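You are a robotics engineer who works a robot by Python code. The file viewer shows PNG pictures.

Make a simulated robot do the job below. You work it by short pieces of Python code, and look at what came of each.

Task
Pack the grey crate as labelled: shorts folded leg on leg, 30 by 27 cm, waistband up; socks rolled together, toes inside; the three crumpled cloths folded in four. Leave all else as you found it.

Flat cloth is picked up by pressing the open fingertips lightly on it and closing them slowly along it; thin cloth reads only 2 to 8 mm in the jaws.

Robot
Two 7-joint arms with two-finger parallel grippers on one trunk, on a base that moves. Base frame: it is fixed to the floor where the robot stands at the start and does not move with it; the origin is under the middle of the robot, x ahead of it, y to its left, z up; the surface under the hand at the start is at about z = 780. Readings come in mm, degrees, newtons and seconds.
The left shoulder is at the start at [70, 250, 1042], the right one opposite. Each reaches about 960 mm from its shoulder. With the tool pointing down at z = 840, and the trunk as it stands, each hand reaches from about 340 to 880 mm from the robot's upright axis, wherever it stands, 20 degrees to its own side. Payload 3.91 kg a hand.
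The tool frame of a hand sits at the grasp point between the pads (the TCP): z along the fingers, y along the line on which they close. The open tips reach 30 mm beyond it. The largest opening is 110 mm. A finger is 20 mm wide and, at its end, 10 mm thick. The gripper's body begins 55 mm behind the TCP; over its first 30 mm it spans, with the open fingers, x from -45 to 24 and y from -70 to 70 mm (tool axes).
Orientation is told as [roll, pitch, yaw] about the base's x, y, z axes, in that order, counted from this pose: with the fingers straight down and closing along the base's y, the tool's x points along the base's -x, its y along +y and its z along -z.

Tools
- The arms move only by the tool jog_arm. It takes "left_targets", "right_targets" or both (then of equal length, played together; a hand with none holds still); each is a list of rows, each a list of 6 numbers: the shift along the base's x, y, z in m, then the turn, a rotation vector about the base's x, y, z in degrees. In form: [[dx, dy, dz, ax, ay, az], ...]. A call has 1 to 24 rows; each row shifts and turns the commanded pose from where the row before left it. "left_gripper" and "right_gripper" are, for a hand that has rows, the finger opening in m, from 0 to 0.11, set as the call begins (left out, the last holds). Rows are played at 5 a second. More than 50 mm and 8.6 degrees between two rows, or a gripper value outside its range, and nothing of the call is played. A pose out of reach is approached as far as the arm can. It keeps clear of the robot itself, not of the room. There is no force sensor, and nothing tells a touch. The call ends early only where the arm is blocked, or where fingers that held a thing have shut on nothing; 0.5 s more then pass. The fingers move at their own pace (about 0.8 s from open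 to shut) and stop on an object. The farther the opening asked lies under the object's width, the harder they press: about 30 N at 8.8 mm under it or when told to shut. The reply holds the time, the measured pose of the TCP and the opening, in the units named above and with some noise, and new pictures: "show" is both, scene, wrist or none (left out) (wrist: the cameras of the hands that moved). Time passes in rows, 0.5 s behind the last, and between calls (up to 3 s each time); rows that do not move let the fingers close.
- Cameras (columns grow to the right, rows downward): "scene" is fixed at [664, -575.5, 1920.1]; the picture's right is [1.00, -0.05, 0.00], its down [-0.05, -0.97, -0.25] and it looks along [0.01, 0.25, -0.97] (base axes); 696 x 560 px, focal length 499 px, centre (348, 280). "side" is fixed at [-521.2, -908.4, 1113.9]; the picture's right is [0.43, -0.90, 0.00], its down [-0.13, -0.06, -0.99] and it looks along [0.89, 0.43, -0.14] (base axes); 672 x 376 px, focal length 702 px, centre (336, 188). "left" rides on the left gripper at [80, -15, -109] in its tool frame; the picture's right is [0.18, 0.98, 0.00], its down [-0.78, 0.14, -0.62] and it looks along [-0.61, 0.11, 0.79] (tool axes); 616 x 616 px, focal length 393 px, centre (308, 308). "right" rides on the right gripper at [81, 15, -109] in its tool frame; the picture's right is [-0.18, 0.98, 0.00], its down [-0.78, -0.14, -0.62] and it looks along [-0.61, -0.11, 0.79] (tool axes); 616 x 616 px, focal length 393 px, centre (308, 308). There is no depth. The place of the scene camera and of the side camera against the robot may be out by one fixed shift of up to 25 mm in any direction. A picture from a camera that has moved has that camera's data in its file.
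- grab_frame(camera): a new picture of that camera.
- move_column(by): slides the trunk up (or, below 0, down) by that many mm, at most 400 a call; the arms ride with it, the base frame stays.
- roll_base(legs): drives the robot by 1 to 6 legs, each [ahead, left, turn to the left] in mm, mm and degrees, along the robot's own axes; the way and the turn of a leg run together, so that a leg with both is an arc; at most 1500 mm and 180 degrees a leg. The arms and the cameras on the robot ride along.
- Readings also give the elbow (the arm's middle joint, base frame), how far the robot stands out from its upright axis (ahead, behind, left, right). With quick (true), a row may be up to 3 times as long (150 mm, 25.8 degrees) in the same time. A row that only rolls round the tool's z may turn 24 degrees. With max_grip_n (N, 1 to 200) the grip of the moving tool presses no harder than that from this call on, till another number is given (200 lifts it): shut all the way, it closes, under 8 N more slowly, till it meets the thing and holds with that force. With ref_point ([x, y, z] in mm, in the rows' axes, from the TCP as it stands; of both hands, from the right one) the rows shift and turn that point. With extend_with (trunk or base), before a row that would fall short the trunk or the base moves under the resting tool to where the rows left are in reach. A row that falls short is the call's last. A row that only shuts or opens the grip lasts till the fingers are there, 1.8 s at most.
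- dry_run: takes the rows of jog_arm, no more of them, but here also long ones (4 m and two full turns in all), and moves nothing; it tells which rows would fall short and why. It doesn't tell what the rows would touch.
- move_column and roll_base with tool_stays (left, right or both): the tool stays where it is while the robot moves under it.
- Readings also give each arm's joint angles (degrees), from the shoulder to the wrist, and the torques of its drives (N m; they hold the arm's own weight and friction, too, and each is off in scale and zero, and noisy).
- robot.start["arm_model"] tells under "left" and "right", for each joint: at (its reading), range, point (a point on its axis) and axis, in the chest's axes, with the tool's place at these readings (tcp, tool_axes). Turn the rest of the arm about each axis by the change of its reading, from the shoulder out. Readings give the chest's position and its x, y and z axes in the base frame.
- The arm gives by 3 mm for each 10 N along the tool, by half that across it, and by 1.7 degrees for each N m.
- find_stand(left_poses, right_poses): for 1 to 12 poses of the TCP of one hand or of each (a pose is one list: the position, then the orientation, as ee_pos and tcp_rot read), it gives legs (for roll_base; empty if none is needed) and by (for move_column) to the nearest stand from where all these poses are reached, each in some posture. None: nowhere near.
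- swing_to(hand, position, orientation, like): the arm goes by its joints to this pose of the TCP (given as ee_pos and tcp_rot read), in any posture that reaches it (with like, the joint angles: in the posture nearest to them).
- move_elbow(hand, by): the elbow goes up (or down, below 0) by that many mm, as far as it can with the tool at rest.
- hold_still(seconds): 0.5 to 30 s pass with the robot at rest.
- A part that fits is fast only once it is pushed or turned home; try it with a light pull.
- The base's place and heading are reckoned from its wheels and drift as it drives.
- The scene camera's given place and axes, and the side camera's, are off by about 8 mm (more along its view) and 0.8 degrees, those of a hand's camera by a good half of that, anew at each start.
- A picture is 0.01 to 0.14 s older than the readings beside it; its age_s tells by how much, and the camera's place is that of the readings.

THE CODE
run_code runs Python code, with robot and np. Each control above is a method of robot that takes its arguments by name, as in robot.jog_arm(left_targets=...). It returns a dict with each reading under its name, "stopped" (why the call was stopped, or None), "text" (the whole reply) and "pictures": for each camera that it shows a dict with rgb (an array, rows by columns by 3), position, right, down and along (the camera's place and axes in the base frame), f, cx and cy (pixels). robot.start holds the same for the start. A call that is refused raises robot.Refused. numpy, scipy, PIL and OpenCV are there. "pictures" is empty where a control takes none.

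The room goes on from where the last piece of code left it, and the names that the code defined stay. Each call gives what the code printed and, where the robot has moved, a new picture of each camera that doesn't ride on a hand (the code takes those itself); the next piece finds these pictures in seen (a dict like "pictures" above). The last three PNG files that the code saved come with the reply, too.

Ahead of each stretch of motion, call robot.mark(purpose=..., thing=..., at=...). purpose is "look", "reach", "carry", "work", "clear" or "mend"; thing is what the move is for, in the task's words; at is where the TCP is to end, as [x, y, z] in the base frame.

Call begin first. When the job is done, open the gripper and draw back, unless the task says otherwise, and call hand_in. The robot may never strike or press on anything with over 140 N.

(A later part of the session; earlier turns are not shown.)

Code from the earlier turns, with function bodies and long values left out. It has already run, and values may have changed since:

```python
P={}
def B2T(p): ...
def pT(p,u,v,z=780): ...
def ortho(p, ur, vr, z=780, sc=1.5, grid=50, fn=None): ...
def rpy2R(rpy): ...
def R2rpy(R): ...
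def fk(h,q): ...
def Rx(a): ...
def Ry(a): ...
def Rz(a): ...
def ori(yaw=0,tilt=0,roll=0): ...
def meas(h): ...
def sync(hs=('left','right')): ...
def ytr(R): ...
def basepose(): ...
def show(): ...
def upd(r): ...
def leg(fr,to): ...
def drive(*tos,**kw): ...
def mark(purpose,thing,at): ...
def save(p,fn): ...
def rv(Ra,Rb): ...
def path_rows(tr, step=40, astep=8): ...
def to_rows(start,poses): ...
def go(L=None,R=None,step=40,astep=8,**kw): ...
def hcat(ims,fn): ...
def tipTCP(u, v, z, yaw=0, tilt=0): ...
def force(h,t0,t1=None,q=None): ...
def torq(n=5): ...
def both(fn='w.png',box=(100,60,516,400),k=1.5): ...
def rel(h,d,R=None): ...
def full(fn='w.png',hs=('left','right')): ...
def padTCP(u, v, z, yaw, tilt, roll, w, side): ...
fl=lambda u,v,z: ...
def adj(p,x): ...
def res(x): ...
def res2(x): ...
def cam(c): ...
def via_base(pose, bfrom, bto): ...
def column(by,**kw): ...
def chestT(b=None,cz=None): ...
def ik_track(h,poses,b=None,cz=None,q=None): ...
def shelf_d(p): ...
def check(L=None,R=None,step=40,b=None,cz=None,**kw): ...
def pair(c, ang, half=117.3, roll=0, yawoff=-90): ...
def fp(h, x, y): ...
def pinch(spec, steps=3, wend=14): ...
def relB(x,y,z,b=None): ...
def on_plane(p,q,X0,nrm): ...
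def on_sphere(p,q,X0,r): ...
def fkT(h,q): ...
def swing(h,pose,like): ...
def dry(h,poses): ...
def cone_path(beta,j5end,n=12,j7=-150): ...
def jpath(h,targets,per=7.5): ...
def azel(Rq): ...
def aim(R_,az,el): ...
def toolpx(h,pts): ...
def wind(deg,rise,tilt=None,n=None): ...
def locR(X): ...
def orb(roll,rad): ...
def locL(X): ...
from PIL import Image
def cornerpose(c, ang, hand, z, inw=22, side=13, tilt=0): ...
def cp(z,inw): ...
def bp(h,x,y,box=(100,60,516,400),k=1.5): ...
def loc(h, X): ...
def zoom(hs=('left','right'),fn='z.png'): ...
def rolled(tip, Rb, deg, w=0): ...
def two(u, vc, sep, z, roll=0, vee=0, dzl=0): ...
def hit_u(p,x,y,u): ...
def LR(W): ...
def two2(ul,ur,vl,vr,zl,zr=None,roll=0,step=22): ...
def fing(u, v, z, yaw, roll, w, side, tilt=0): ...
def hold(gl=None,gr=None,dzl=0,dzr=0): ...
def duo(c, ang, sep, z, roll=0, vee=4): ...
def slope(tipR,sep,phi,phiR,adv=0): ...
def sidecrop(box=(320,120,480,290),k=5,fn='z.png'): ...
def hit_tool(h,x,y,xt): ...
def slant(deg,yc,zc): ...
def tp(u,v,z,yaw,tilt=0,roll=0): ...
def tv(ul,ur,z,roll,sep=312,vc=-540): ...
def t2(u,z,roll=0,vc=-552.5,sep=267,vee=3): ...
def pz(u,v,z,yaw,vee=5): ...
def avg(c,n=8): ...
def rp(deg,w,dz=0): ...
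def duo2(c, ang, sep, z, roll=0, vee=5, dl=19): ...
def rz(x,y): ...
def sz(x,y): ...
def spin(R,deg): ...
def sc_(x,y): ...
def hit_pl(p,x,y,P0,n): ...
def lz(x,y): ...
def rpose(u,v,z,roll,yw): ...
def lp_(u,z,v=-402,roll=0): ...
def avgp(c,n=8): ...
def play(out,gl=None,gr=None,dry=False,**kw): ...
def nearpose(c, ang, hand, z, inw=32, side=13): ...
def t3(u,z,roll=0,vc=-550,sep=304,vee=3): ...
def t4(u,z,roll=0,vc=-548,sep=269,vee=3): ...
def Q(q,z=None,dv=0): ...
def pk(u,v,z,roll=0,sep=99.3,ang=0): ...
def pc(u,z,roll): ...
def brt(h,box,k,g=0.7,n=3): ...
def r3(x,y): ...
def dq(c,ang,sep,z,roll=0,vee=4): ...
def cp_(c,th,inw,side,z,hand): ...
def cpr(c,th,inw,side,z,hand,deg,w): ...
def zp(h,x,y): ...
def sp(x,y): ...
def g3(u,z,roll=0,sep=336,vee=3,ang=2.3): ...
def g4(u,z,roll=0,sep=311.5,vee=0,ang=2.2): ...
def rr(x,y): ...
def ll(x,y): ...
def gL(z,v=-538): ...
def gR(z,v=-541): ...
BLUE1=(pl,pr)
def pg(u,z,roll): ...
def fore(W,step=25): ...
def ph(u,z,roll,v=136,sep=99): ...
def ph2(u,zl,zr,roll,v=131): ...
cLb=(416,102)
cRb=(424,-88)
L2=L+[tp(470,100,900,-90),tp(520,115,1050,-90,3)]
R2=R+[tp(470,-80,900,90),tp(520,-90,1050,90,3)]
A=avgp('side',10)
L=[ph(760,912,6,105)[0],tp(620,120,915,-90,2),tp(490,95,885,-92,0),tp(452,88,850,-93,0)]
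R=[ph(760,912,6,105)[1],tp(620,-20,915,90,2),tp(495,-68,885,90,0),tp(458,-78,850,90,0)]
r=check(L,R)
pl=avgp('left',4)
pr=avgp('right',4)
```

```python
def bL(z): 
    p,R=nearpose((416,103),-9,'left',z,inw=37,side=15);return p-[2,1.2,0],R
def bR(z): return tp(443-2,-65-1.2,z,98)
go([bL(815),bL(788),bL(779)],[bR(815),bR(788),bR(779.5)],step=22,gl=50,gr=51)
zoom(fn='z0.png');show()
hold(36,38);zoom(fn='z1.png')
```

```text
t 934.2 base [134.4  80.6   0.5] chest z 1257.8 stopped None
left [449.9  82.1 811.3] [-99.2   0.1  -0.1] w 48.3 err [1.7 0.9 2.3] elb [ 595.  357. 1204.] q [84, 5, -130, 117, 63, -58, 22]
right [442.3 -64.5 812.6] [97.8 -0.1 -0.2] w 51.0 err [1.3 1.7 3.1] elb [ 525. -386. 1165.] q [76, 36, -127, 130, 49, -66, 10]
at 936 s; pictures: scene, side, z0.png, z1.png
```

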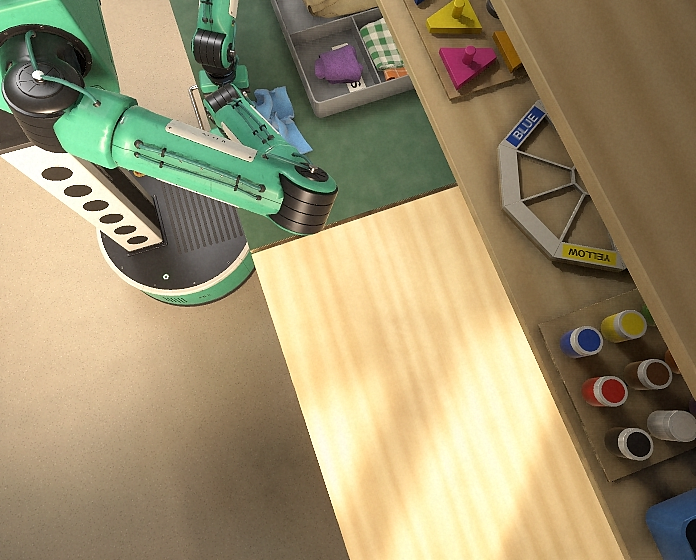

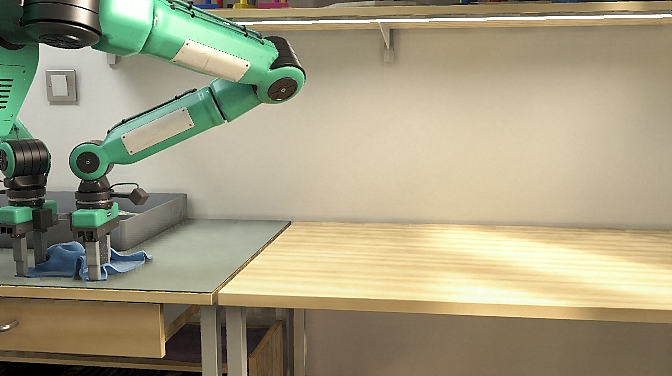

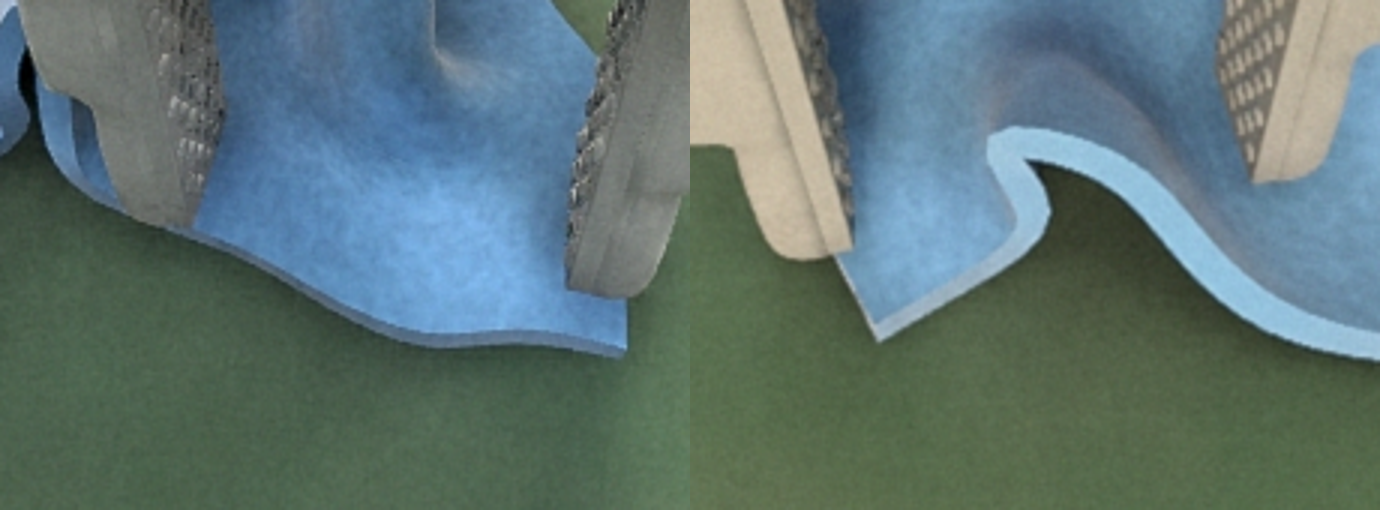

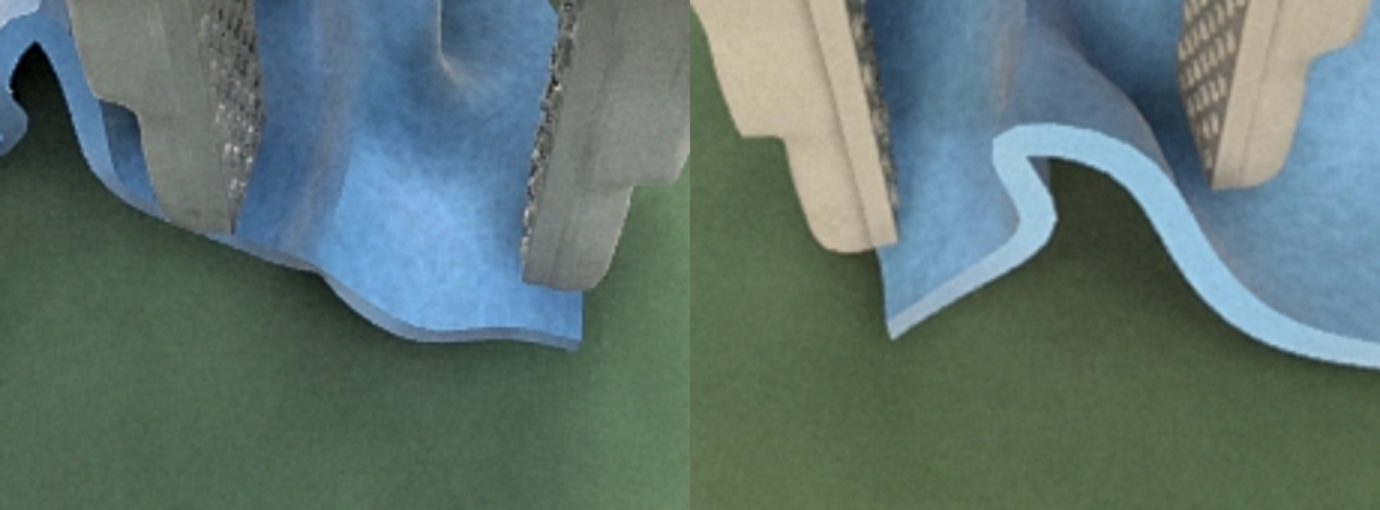

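```python
hold(22,24);zoom(fn='z1.png');show()
```

```text
t 937.3 base [134.4  80.6   0.5] chest z 1257.7 stopped None
left [449.7  81.9 811.4] [-99.2  -0.1   0. ] w 22.7 err [1.5 0.7 2.4] elb [ 595.  356. 1204.] q [84, 5, -130, 117, 63, -59, 23]
right [442.8 -64.1 812.8] [98.1 -0.1 -0.1] w 25.3 err [1.8 2.1 3.3] elb [ 525. -386. 1166.] q [76, 36, -127, 130, 49, -66, 10]
at 937 s; pictures: scene, side, z1.png
```

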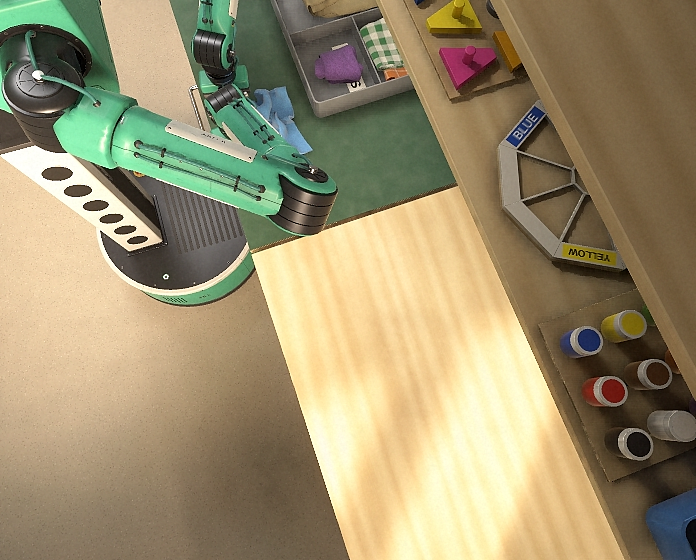

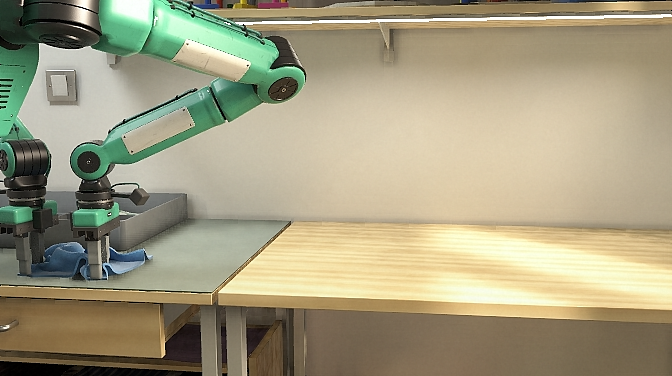

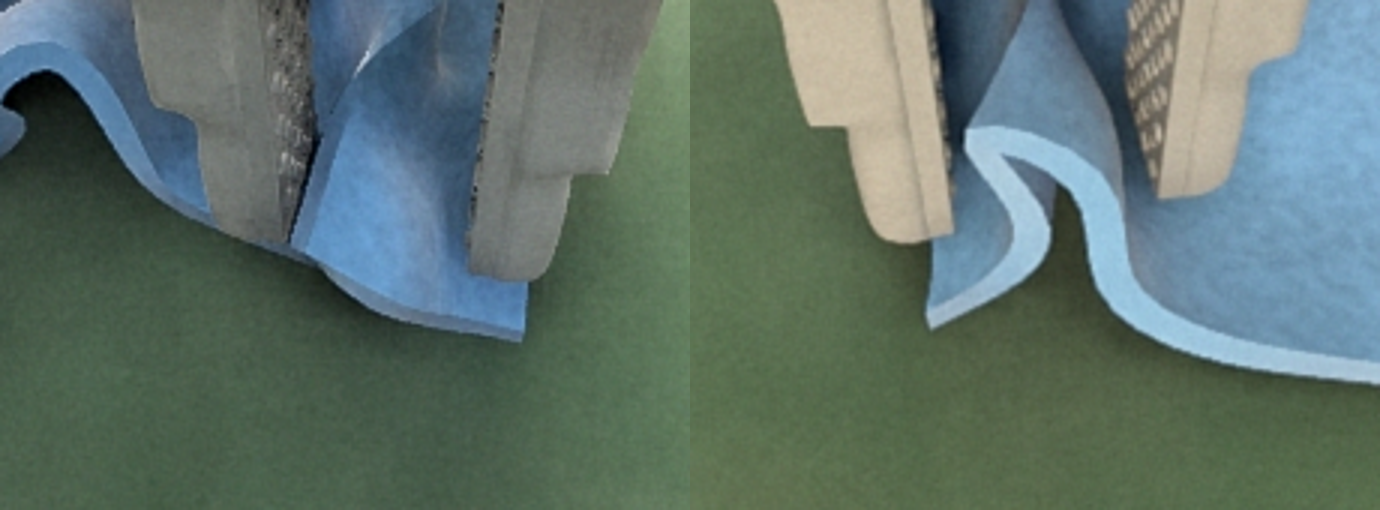

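```python
hold(0,0);zoom(fn='z1.png');show()
```

```text
t 939.1 base [134.4  80.6   0.5] chest z 1257.7 stopped None
left [449.6  82.2 811.5] [-99.3   0.2   0.1] w 5.8 err [1.4 1.  2.5] elb [ 595.  357. 1203.] q [84, 6, -130, 118, 62, -58, 23]
right [443.  -64.2 812.9] [98.1 -0.2 -0.4] w 5.8 err [2.  2.  3.4] elb [ 525. -386. 1165.] q [76, 36, -127, 130, 49, -67, 10]
at 939 s; pictures: scene, side, z1.png
```

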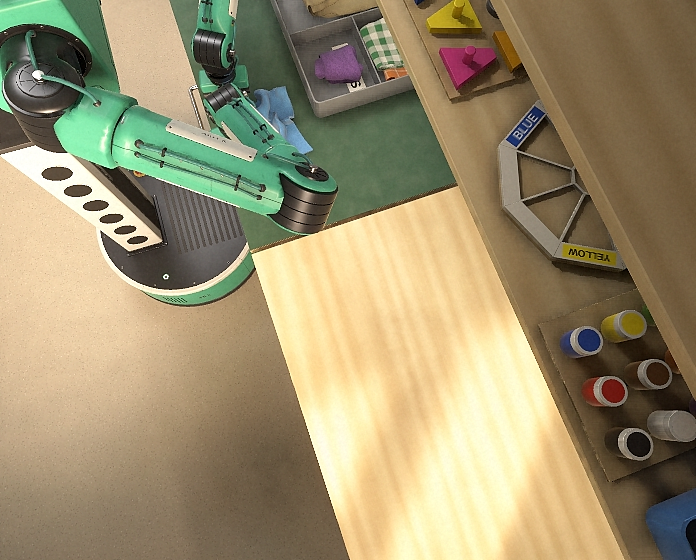

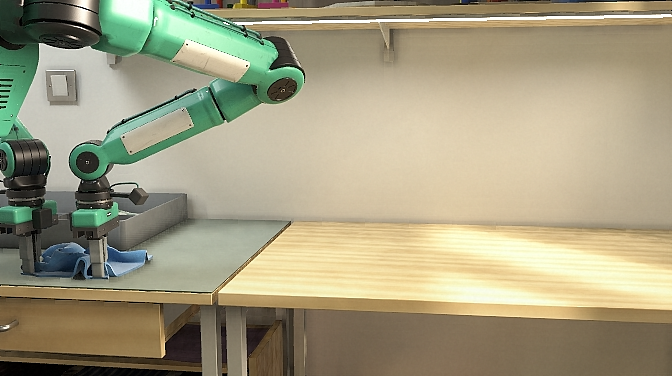

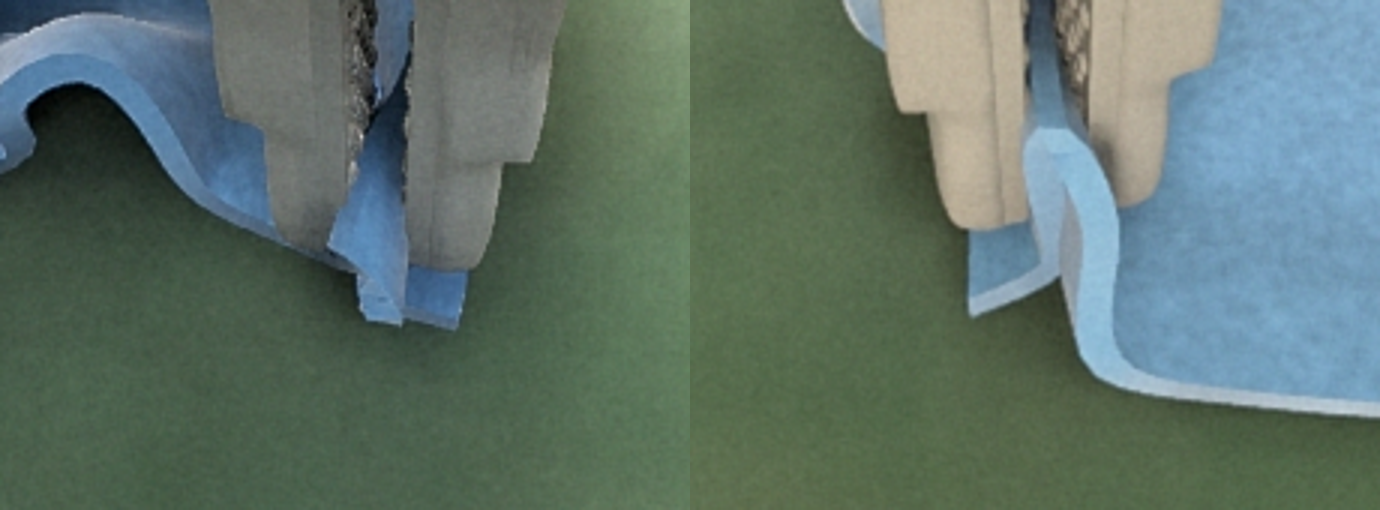

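```python
W=[duo((452,9),-2,152,820,0,0),duo((490,12),0,175,910,0,1),duo((520,20),0,192,1000,0,2),duo((530,35),0,200,1070,0,3)]
r=check(*LR(W));print(r['text'][:100])
if r['text'].startswith('every'):
    mark('carry','blue cloth',[530,35,1100])
    go(*LR(W),step=30)
show();full('w.png');sidecrop((0,70,170,290),4)
```

```text
left n 10 ikerr 0 shelf: elb 143 wr 212 cam 220 | elb vmin 362 zmin 1213 cam zmin 938 end [ 538.  502. 1396.] | lim [ 57.  29.  19.  16.  61.  45. 144.] q [ 113.   27. -108.  128.  103.  -70.    4.]
right n 10 ikerr 0 shelf: elb 226 wr 212 cam 220 | elb vmin -443 zmin 1172 cam zmin 939 end [ 488. -441. 1345.] | lim [ 62.  60.  22.   7.  65.  37. 155.] q [ 108.   46. -104.  134.   99.  -78.   -4.]
dry 10 every row is in reach
every row is in reach
t 942.6 base [134.4  80.6   0.5] chest z 1256.9 stopped None
left [ 530.9  137.7 1099.3] [-90.    2.9   0.2] w 5.3 err [ 0.9  1.1 -0.7] elb [ 535.  504. 1394.] q [113, 28, -107, 128, 102, -70, 5]
right [ 531.2  -64.7 1099.3] [90.3  3.1 -0.1] w 5.8 err [ 1.2  1.9 -0.7] elb [ 485. -439. 1342.] q [108, 46, -103, 134, 99, -78, -4]
at 944 s; pictures: scene, side, w.png, z.png
```

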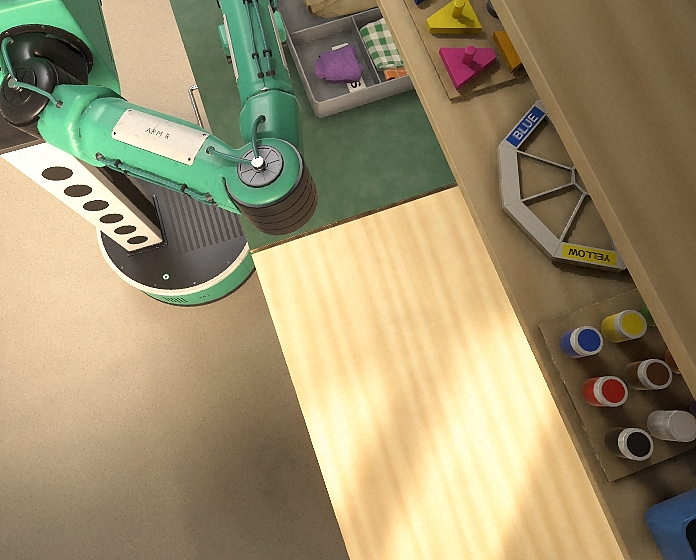

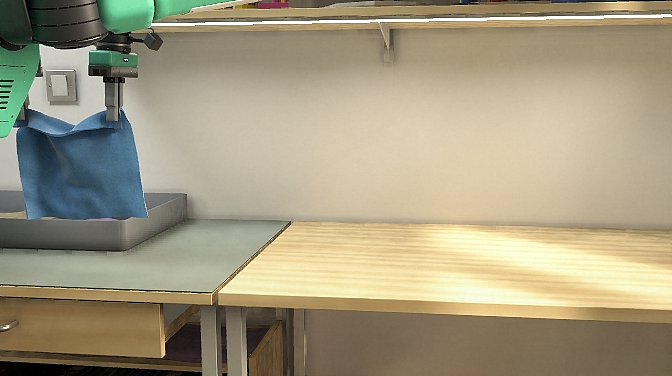

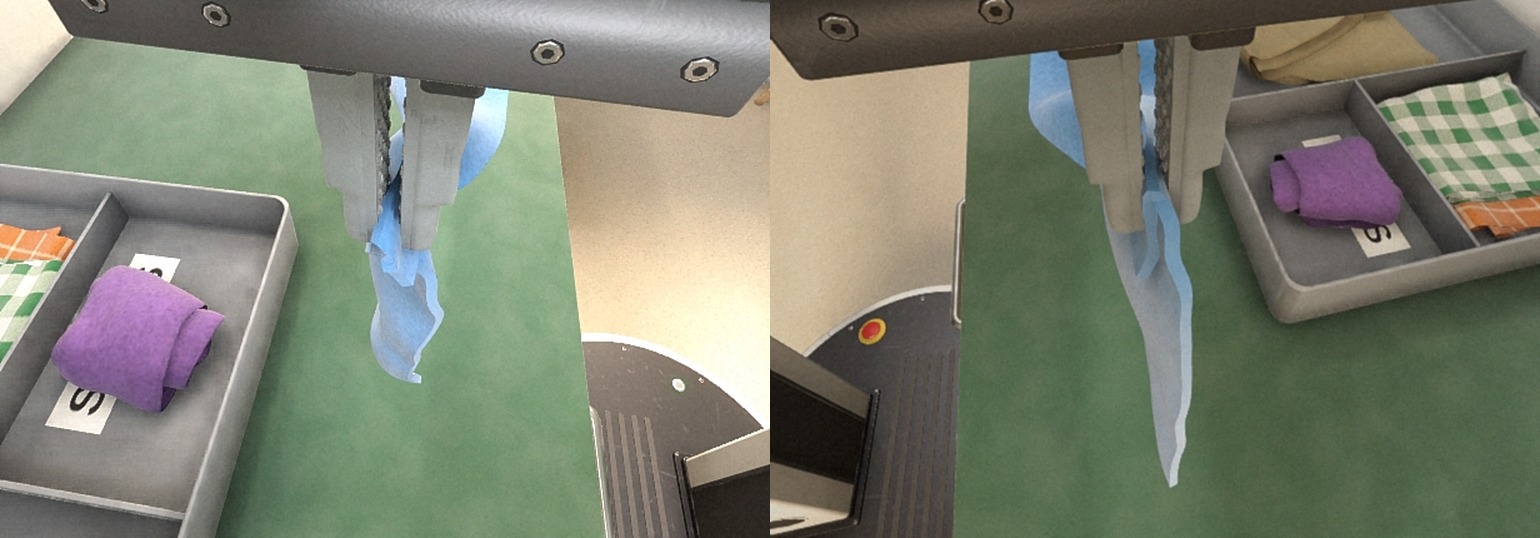

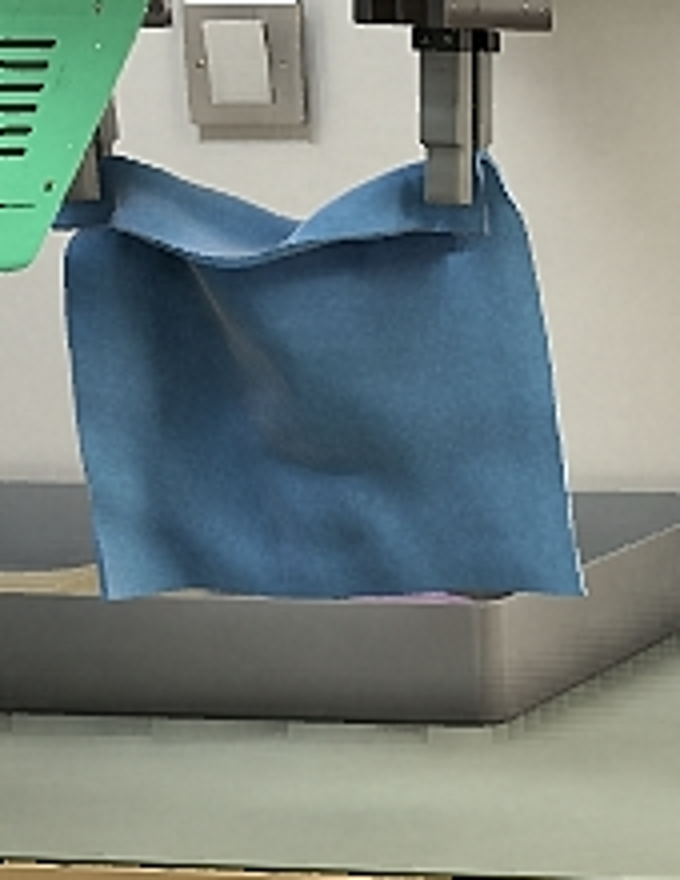

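```python
def sp(x,y):return x/4-.5,70+y/4-.5
for q in[(105,598),(587,596),(487,152),(110,155),(300,220),(450,203),(85,198)]:
    print(q,hit_pl(P['side'],*sp(*q),(532,0,0),np.array([1.,0,0])).round())
mark('carry','blue cloth',[403,-495,1100])
drive((8,-440,0));show();full('w.png')
```

```text
(105, 598) [532. 118. 874.]
(587, 596) [ 532. -137.  881.]
(487, 152) [ 532.  -97. 1095.]
(110, 155) [ 532.   99. 1095.]
(300, 220) [ 532.    1. 1063.]
(450, 203) [ 532.  -77. 1071.]
(85, 198) [ 532.  114. 1074.]
t 947.5 base [   1.  -435.8   -0.2] chest z 1257.1 stopped None
left [ 402.5 -385.1 1098.8] [-90.6   3.1   0.1] w 5.3 err [0. 0. 0.] elb [ 409.  -18. 1392.] q [113, 28, -107, 128, 102, -70, 4]
right [ 400.9 -588.6 1099.3] [89.3  3.   0. ] w 5.8 err [0. 0. 0.] elb [ 351. -962. 1342.] q [108, 46, -103, 134, 99, -78, -3]
at 948 s; pictures: scene, side, w.png
```

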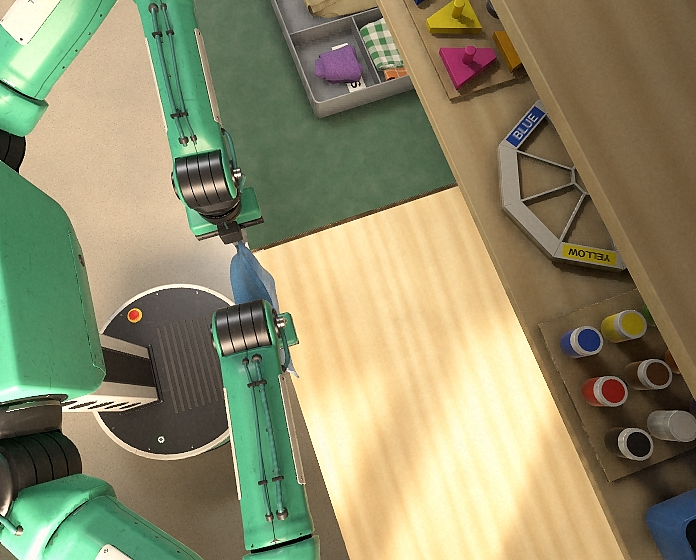

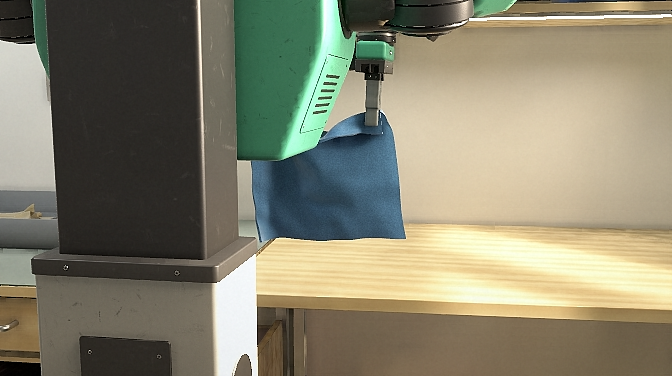

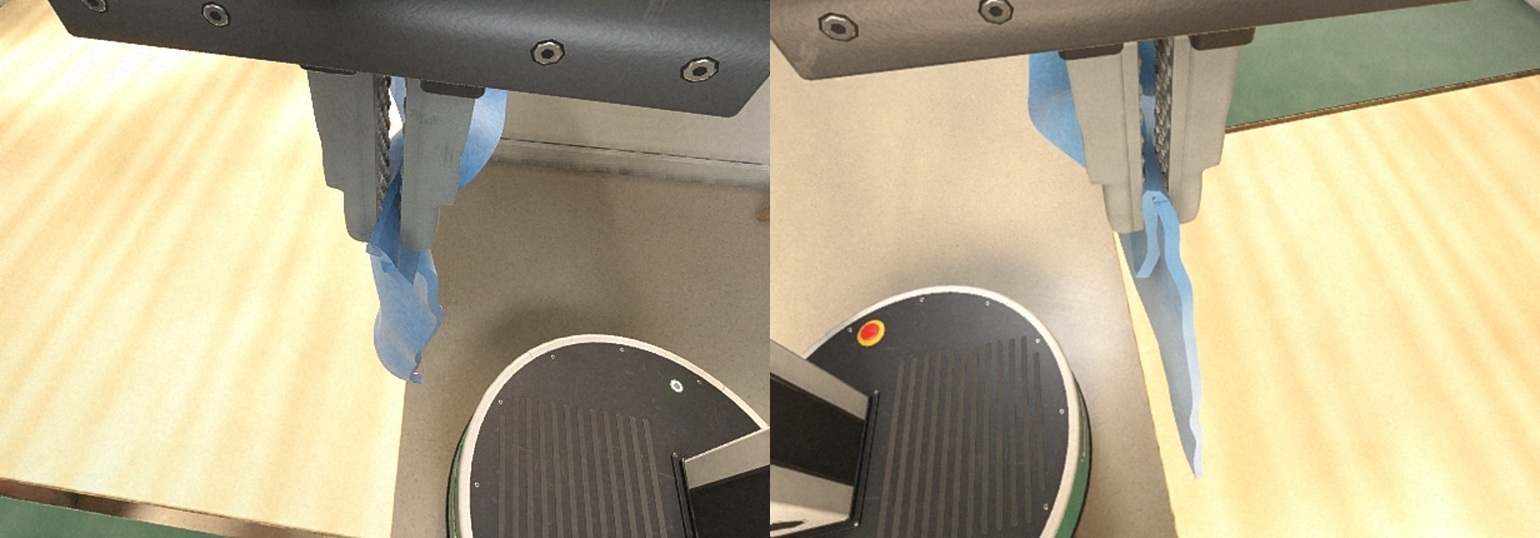

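```python
e=[pT(P['left'],*fp('left',*q),778).round() for q in[(405,390),(391,535)]]+[pT(P['right'],*fp('right',*q),778).round() for q in[(1116,240),(1176,535)]];print(e)
print('gap',[pT(P['left'],*fp('left',*q),778).round() for q in[(5,479),(330,535)]])
def b3(u,z,roll=0,sep=220,vee=3,ang=2.3): return duo((u,-468+(u-400)*np.tan(np.radians(ang))),ang,sep,z,roll,vee)
W=[b3(378,1050,sep=210),b3(364,1000,sep=218),b3(363,938)]
r=check(*LR(W));print(r['text'][:200])
```

```text
[array([ 392., -415.,  778.]), array([ 388., -322.,  778.]), array([ 391., -423.,  778.]), array([ 400., -661.,  778.])]
gap [array([ 668., -307.,  778.]), array([ 429., -315.,  778.])]
left n 6 ikerr 0 shelf: elb 310 wr 354 cam 362 | elb vmin -22 zmin 1318 cam zmin 1073 end [ 432.  -22. 1318.] | lim [ 58.  50.  27.   9.  64.  46. 153.] q [ 101.   27. -120.  133.   79.  -62.   19.]
right n 6 ikerr 0 shelf: elb 366 wr 350 cam 356 | elb vmin -956 zmin 1270 cam zmin 1073 end [ 376. -944. 1270.] | lim [ 64.  65.  33.   6.  67.  37. 168.] q [  94.   42. -114.  136.   76.  -70.    2.]
dry 6 every row is in reach
every row is in reach
at 950 s; pictures: scene, side
```

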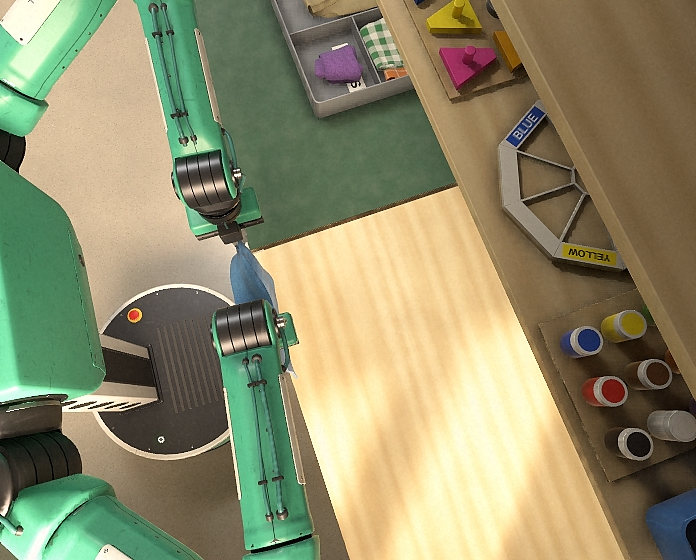

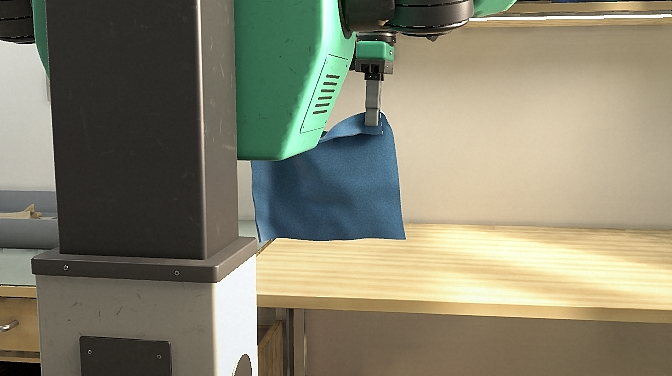

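```python
def b3(u,z,roll=0,sep=220,vee=3,ang=2.3): return duo((u,-480+(u-400)*np.tan(np.radians(ang))),ang,sep,z,roll,vee)
W=[b3(378,1050,sep=210),b3(365,1000,sep=217),b3(365,938)]
r=check(*LR(W));print(r['text'][:200])
if r['text'].startswith('every'):
    mark('work','blue cloth',[365,-480,968])
    go(*LR(W),step=26)
show();full('w.png');sidecrop((235,170,435,360),5)
```

```text
left n 5 ikerr 0 shelf: elb 304 wr 369 cam 380 | elb vmin -36 zmin 1320 cam zmin 1073 end [ 438.  -36. 1320.] | lim [ 58.  48.  27.  10.  65.  47. 152.] q [ 101.   25. -120.  132.   79.  -62.   20.]
right n 5 ikerr 0 shelf: elb 376 wr 359 cam 365 | elb vmin -962 zmin 1270 cam zmin 1073 end [ 366. -956. 1270.] | lim [ 64.  68.  33.   6.  68.  38. 168.] q [  94.   45. -114.  136.   76.  -70.    0.]
dry 5 every row is in reach
every row is in reach
t 952.2 base [   1.  -435.8   -0.1] chest z 1256.8 stopped None
left [ 359.9 -369.2  967.6] [-87.6   3.   -0.1] w 5.3 err [-0.6  0.8 -0.4] elb [ 437.  -33. 1316.] q [101, 25, -119, 133, 79, -63, 20]
right [ 370.9 -592.   968.2] [92.1  3.2  0.2] w 5.8 err [1.4 0.9 0.2] elb [ 368. -956. 1269.] q [94, 45, -114, 136, 76, -70, 1]
at 953 s; pictures: scene, side, w.png, z.png
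```

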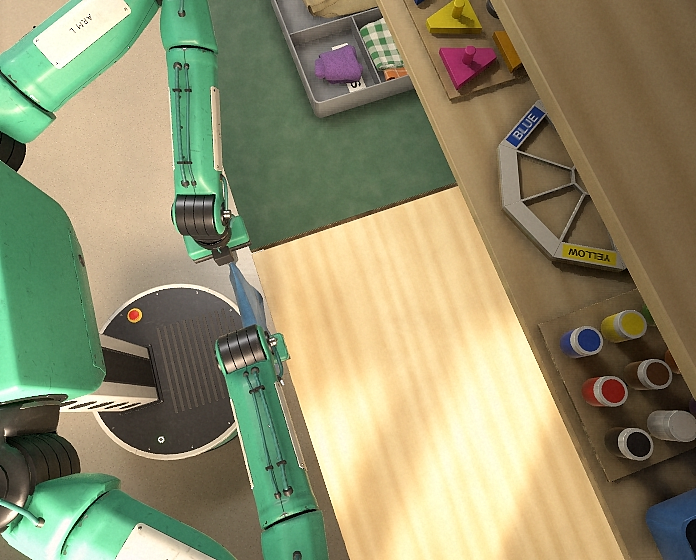

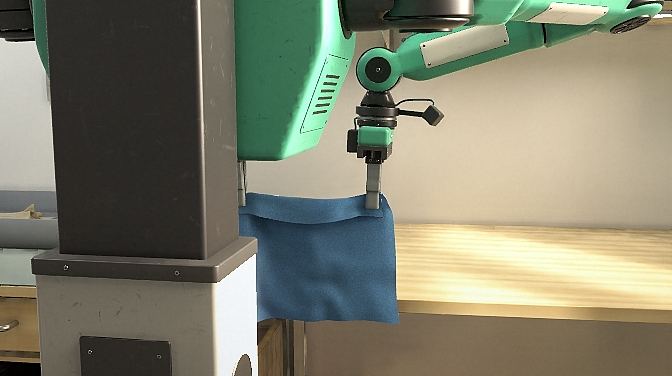

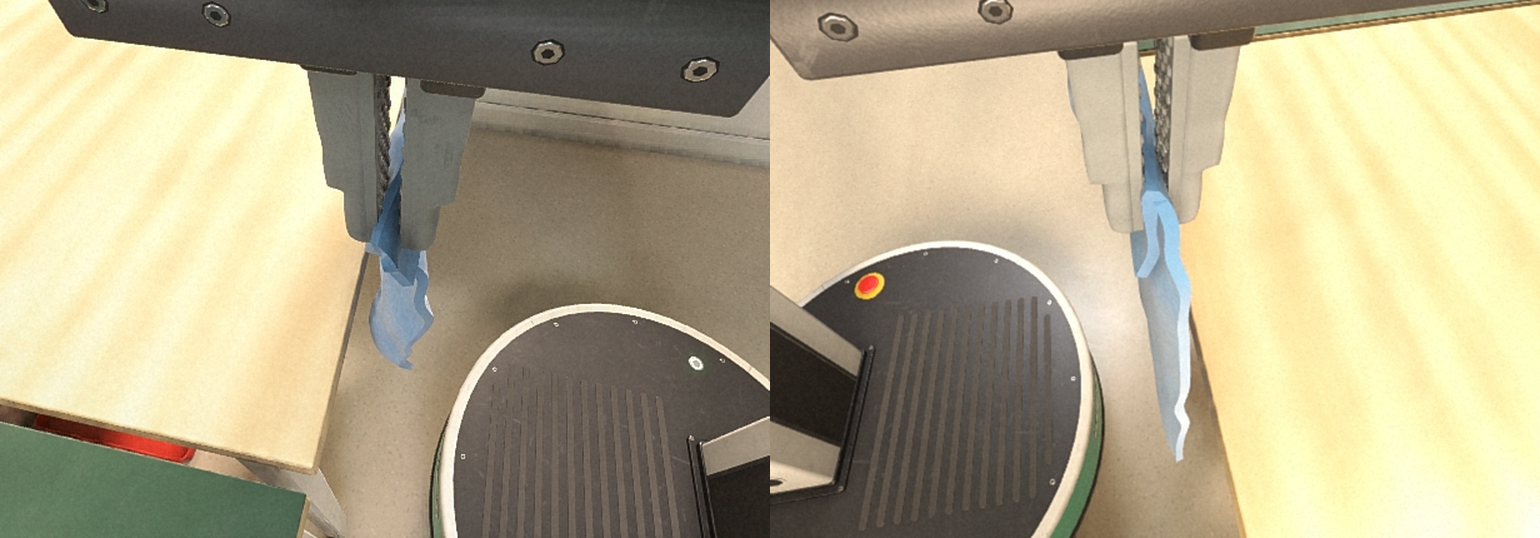

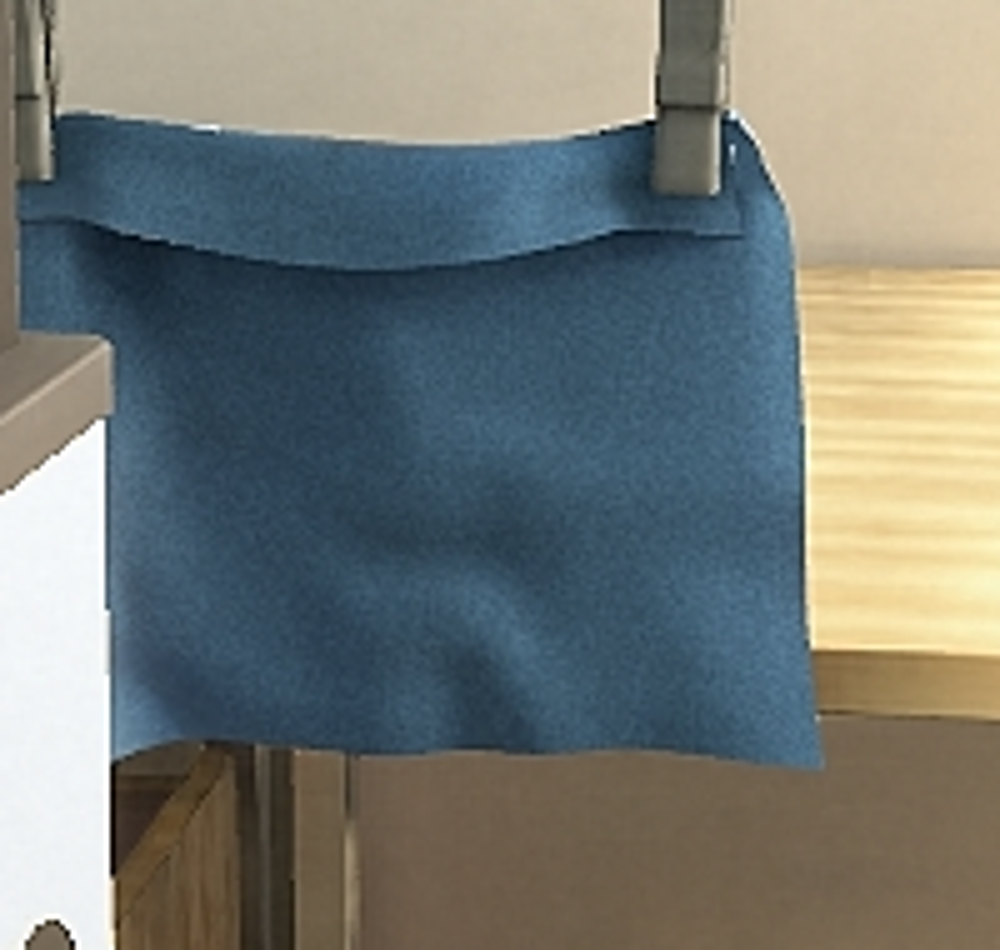

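```python
W=[b3(420,932),b3(480,900,-8),b3(545,850,-15),b3(592,820,-17),b3(635,800,-18)]
r=check(*LR(W));print(r['text'][:200])
if r['text'].startswith('every'):
    mark('work','blue cloth',[644,-470,829])
    go(*LR(W),step=22)
show();full('w.png')
ortho(avgp('scene',4),(380,720),(-680,-310),780,2.4,50,'o.png')
```

```text
left n 11 ikerr 0 shelf: elb 292 wr 246 cam 329 | elb vmin -120 zmin 1179 cam zmin 928 end [ 459. -120. 1179.] | lim [ 70.  35.  27.  16.  52.  42. 125.] q [  80.   12. -114.   58.  112.  -73.  -47.]
right n 11 ikerr 0 shelf: elb 310 wr 241 cam 320 | elb vmin -953 zmin 1170 cam zmin 928 end [ 446. -796. 1170.] | lim [ 76.  42.  33.  12.  58.  38. 117.] q [  78.   19. -110.   59.  106.  -77.  -55.]
dry 11 every row is in reach
every row is in reach
t 958.2 base [   1.  -435.8   -0.1] chest z 1256.9 stopped None
left [ 640.1 -358.   828.1] [-86.5   2.7 -17.9] w 5.1 err [ 0.4  0.7 -0.4] elb [ 458. -114. 1181.] q [80, 14, -114, 61, 110, -72, -45]
right [ 649.6 -580.9  828.5] [91.5  2.8 17.7] w 5.6 err [0.9 0.8 0. ] elb [ 444. -804. 1169.] q [78, 19, -108, 61, 104, -77, -53]
at 958 s; pictures: scene, side, w.png, o.png
```

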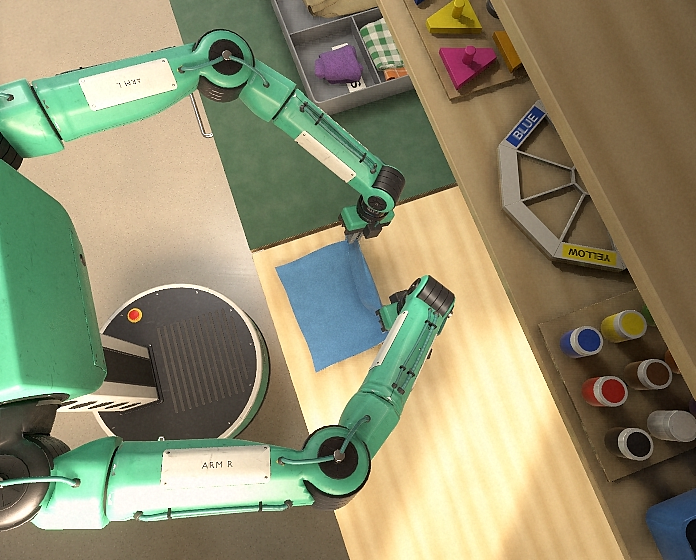

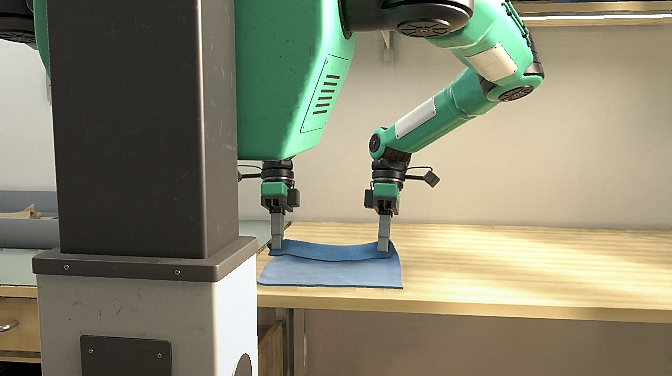

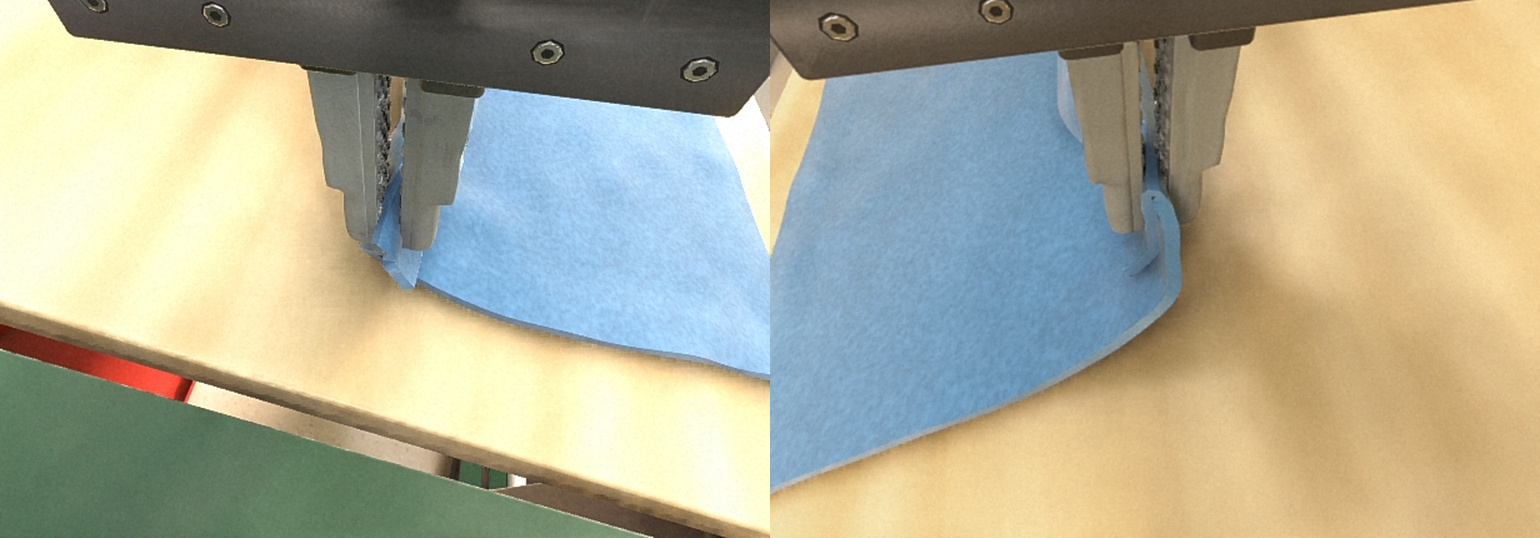

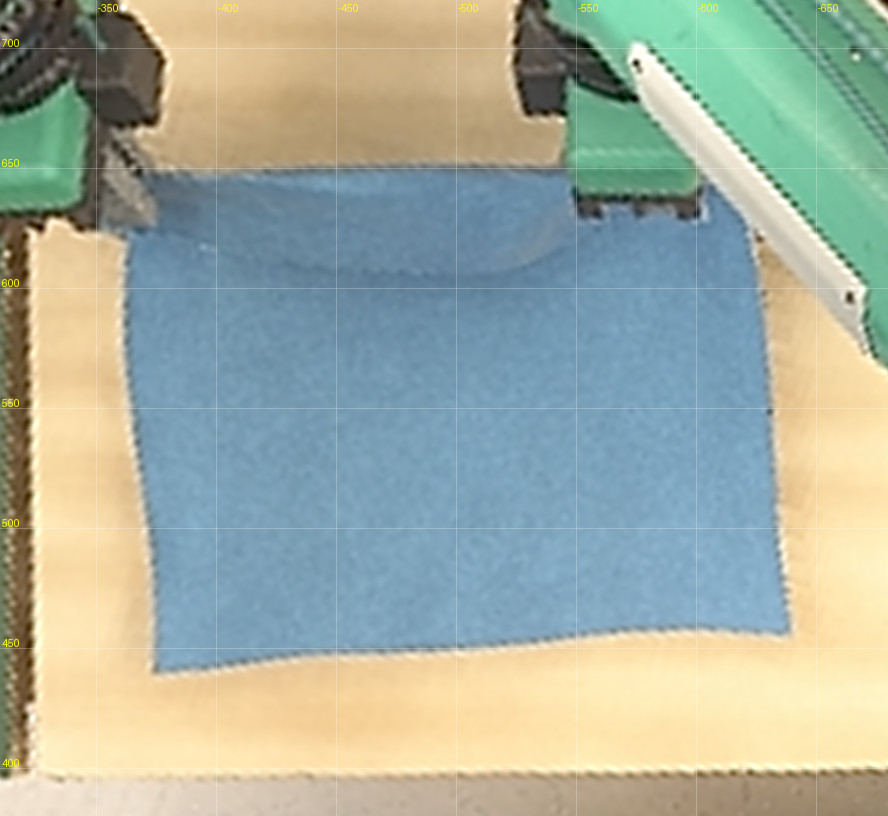

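```python
W=[b3(642,797,-20)]
W2=[b3(655,797,-20),b3(675,805,-17),b3(688,828,-10),b3(680,855,-4)]
r=check(*LR(W+W2));print(r['text'][:200])
if r['text'].startswith('every'):
    mark('clear','blue cloth',[682,-470,885])
    go(*LR(W),step=10,gl=26,gr=26)
    go(*LR(W2),step=12)
show();full('w.png')
hcat([ortho(avgp('scene',4),(380,740),(-680,-310),781,2.4,50),Image.fromarray(avgp('side',4)['rgb']).crop((250,215,420,305)).resize((850,450),Image.BICUBIC)],'o.png')
```

```text
left n 5 ikerr 0 shelf: elb 282 wr 195 cam 279 | elb vmin -149 zmin 1165 cam zmin 924 end [ 462. -100. 1229.] | lim [ 83.  31.  32.  44.  51.  38. 119.] q [  87.   15. -115.   67.  104.  -65.  -39.]
right n 5 ikerr 0 shelf: elb 301 wr 192 cam 276 | elb vmin -821 zmin 1156 cam zmin 924 end [ 445. -821. 1210.] | lim [ 87.  37.  38.  45.  57.  34. 111.] q [  83.   22. -109.   68.   98.  -69.  -49.]
dry 5 every row is in reach
every row is in reach
t 962.1 base [   1.  -435.8   -0.1] chest z 1256.9 stopped None
left [ 678.  -356.6  885.1] [-87.5   2.9  -4.3] w 26.2 err [0.4 0.6 0.2] elb [ 462.  -96. 1233.] q [88, 16, -116, 69, 103, -65, -38]
right [ 686.9 -580.2  884.7] [92.3  2.8  4.3] w 25.6 err [ 0.3 -0.  -0.2] elb [ 446. -824. 1215.] q [85, 22, -110, 69, 98, -69, -48]
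at 962 s; pictures: scene, side, w.png, o.png
```

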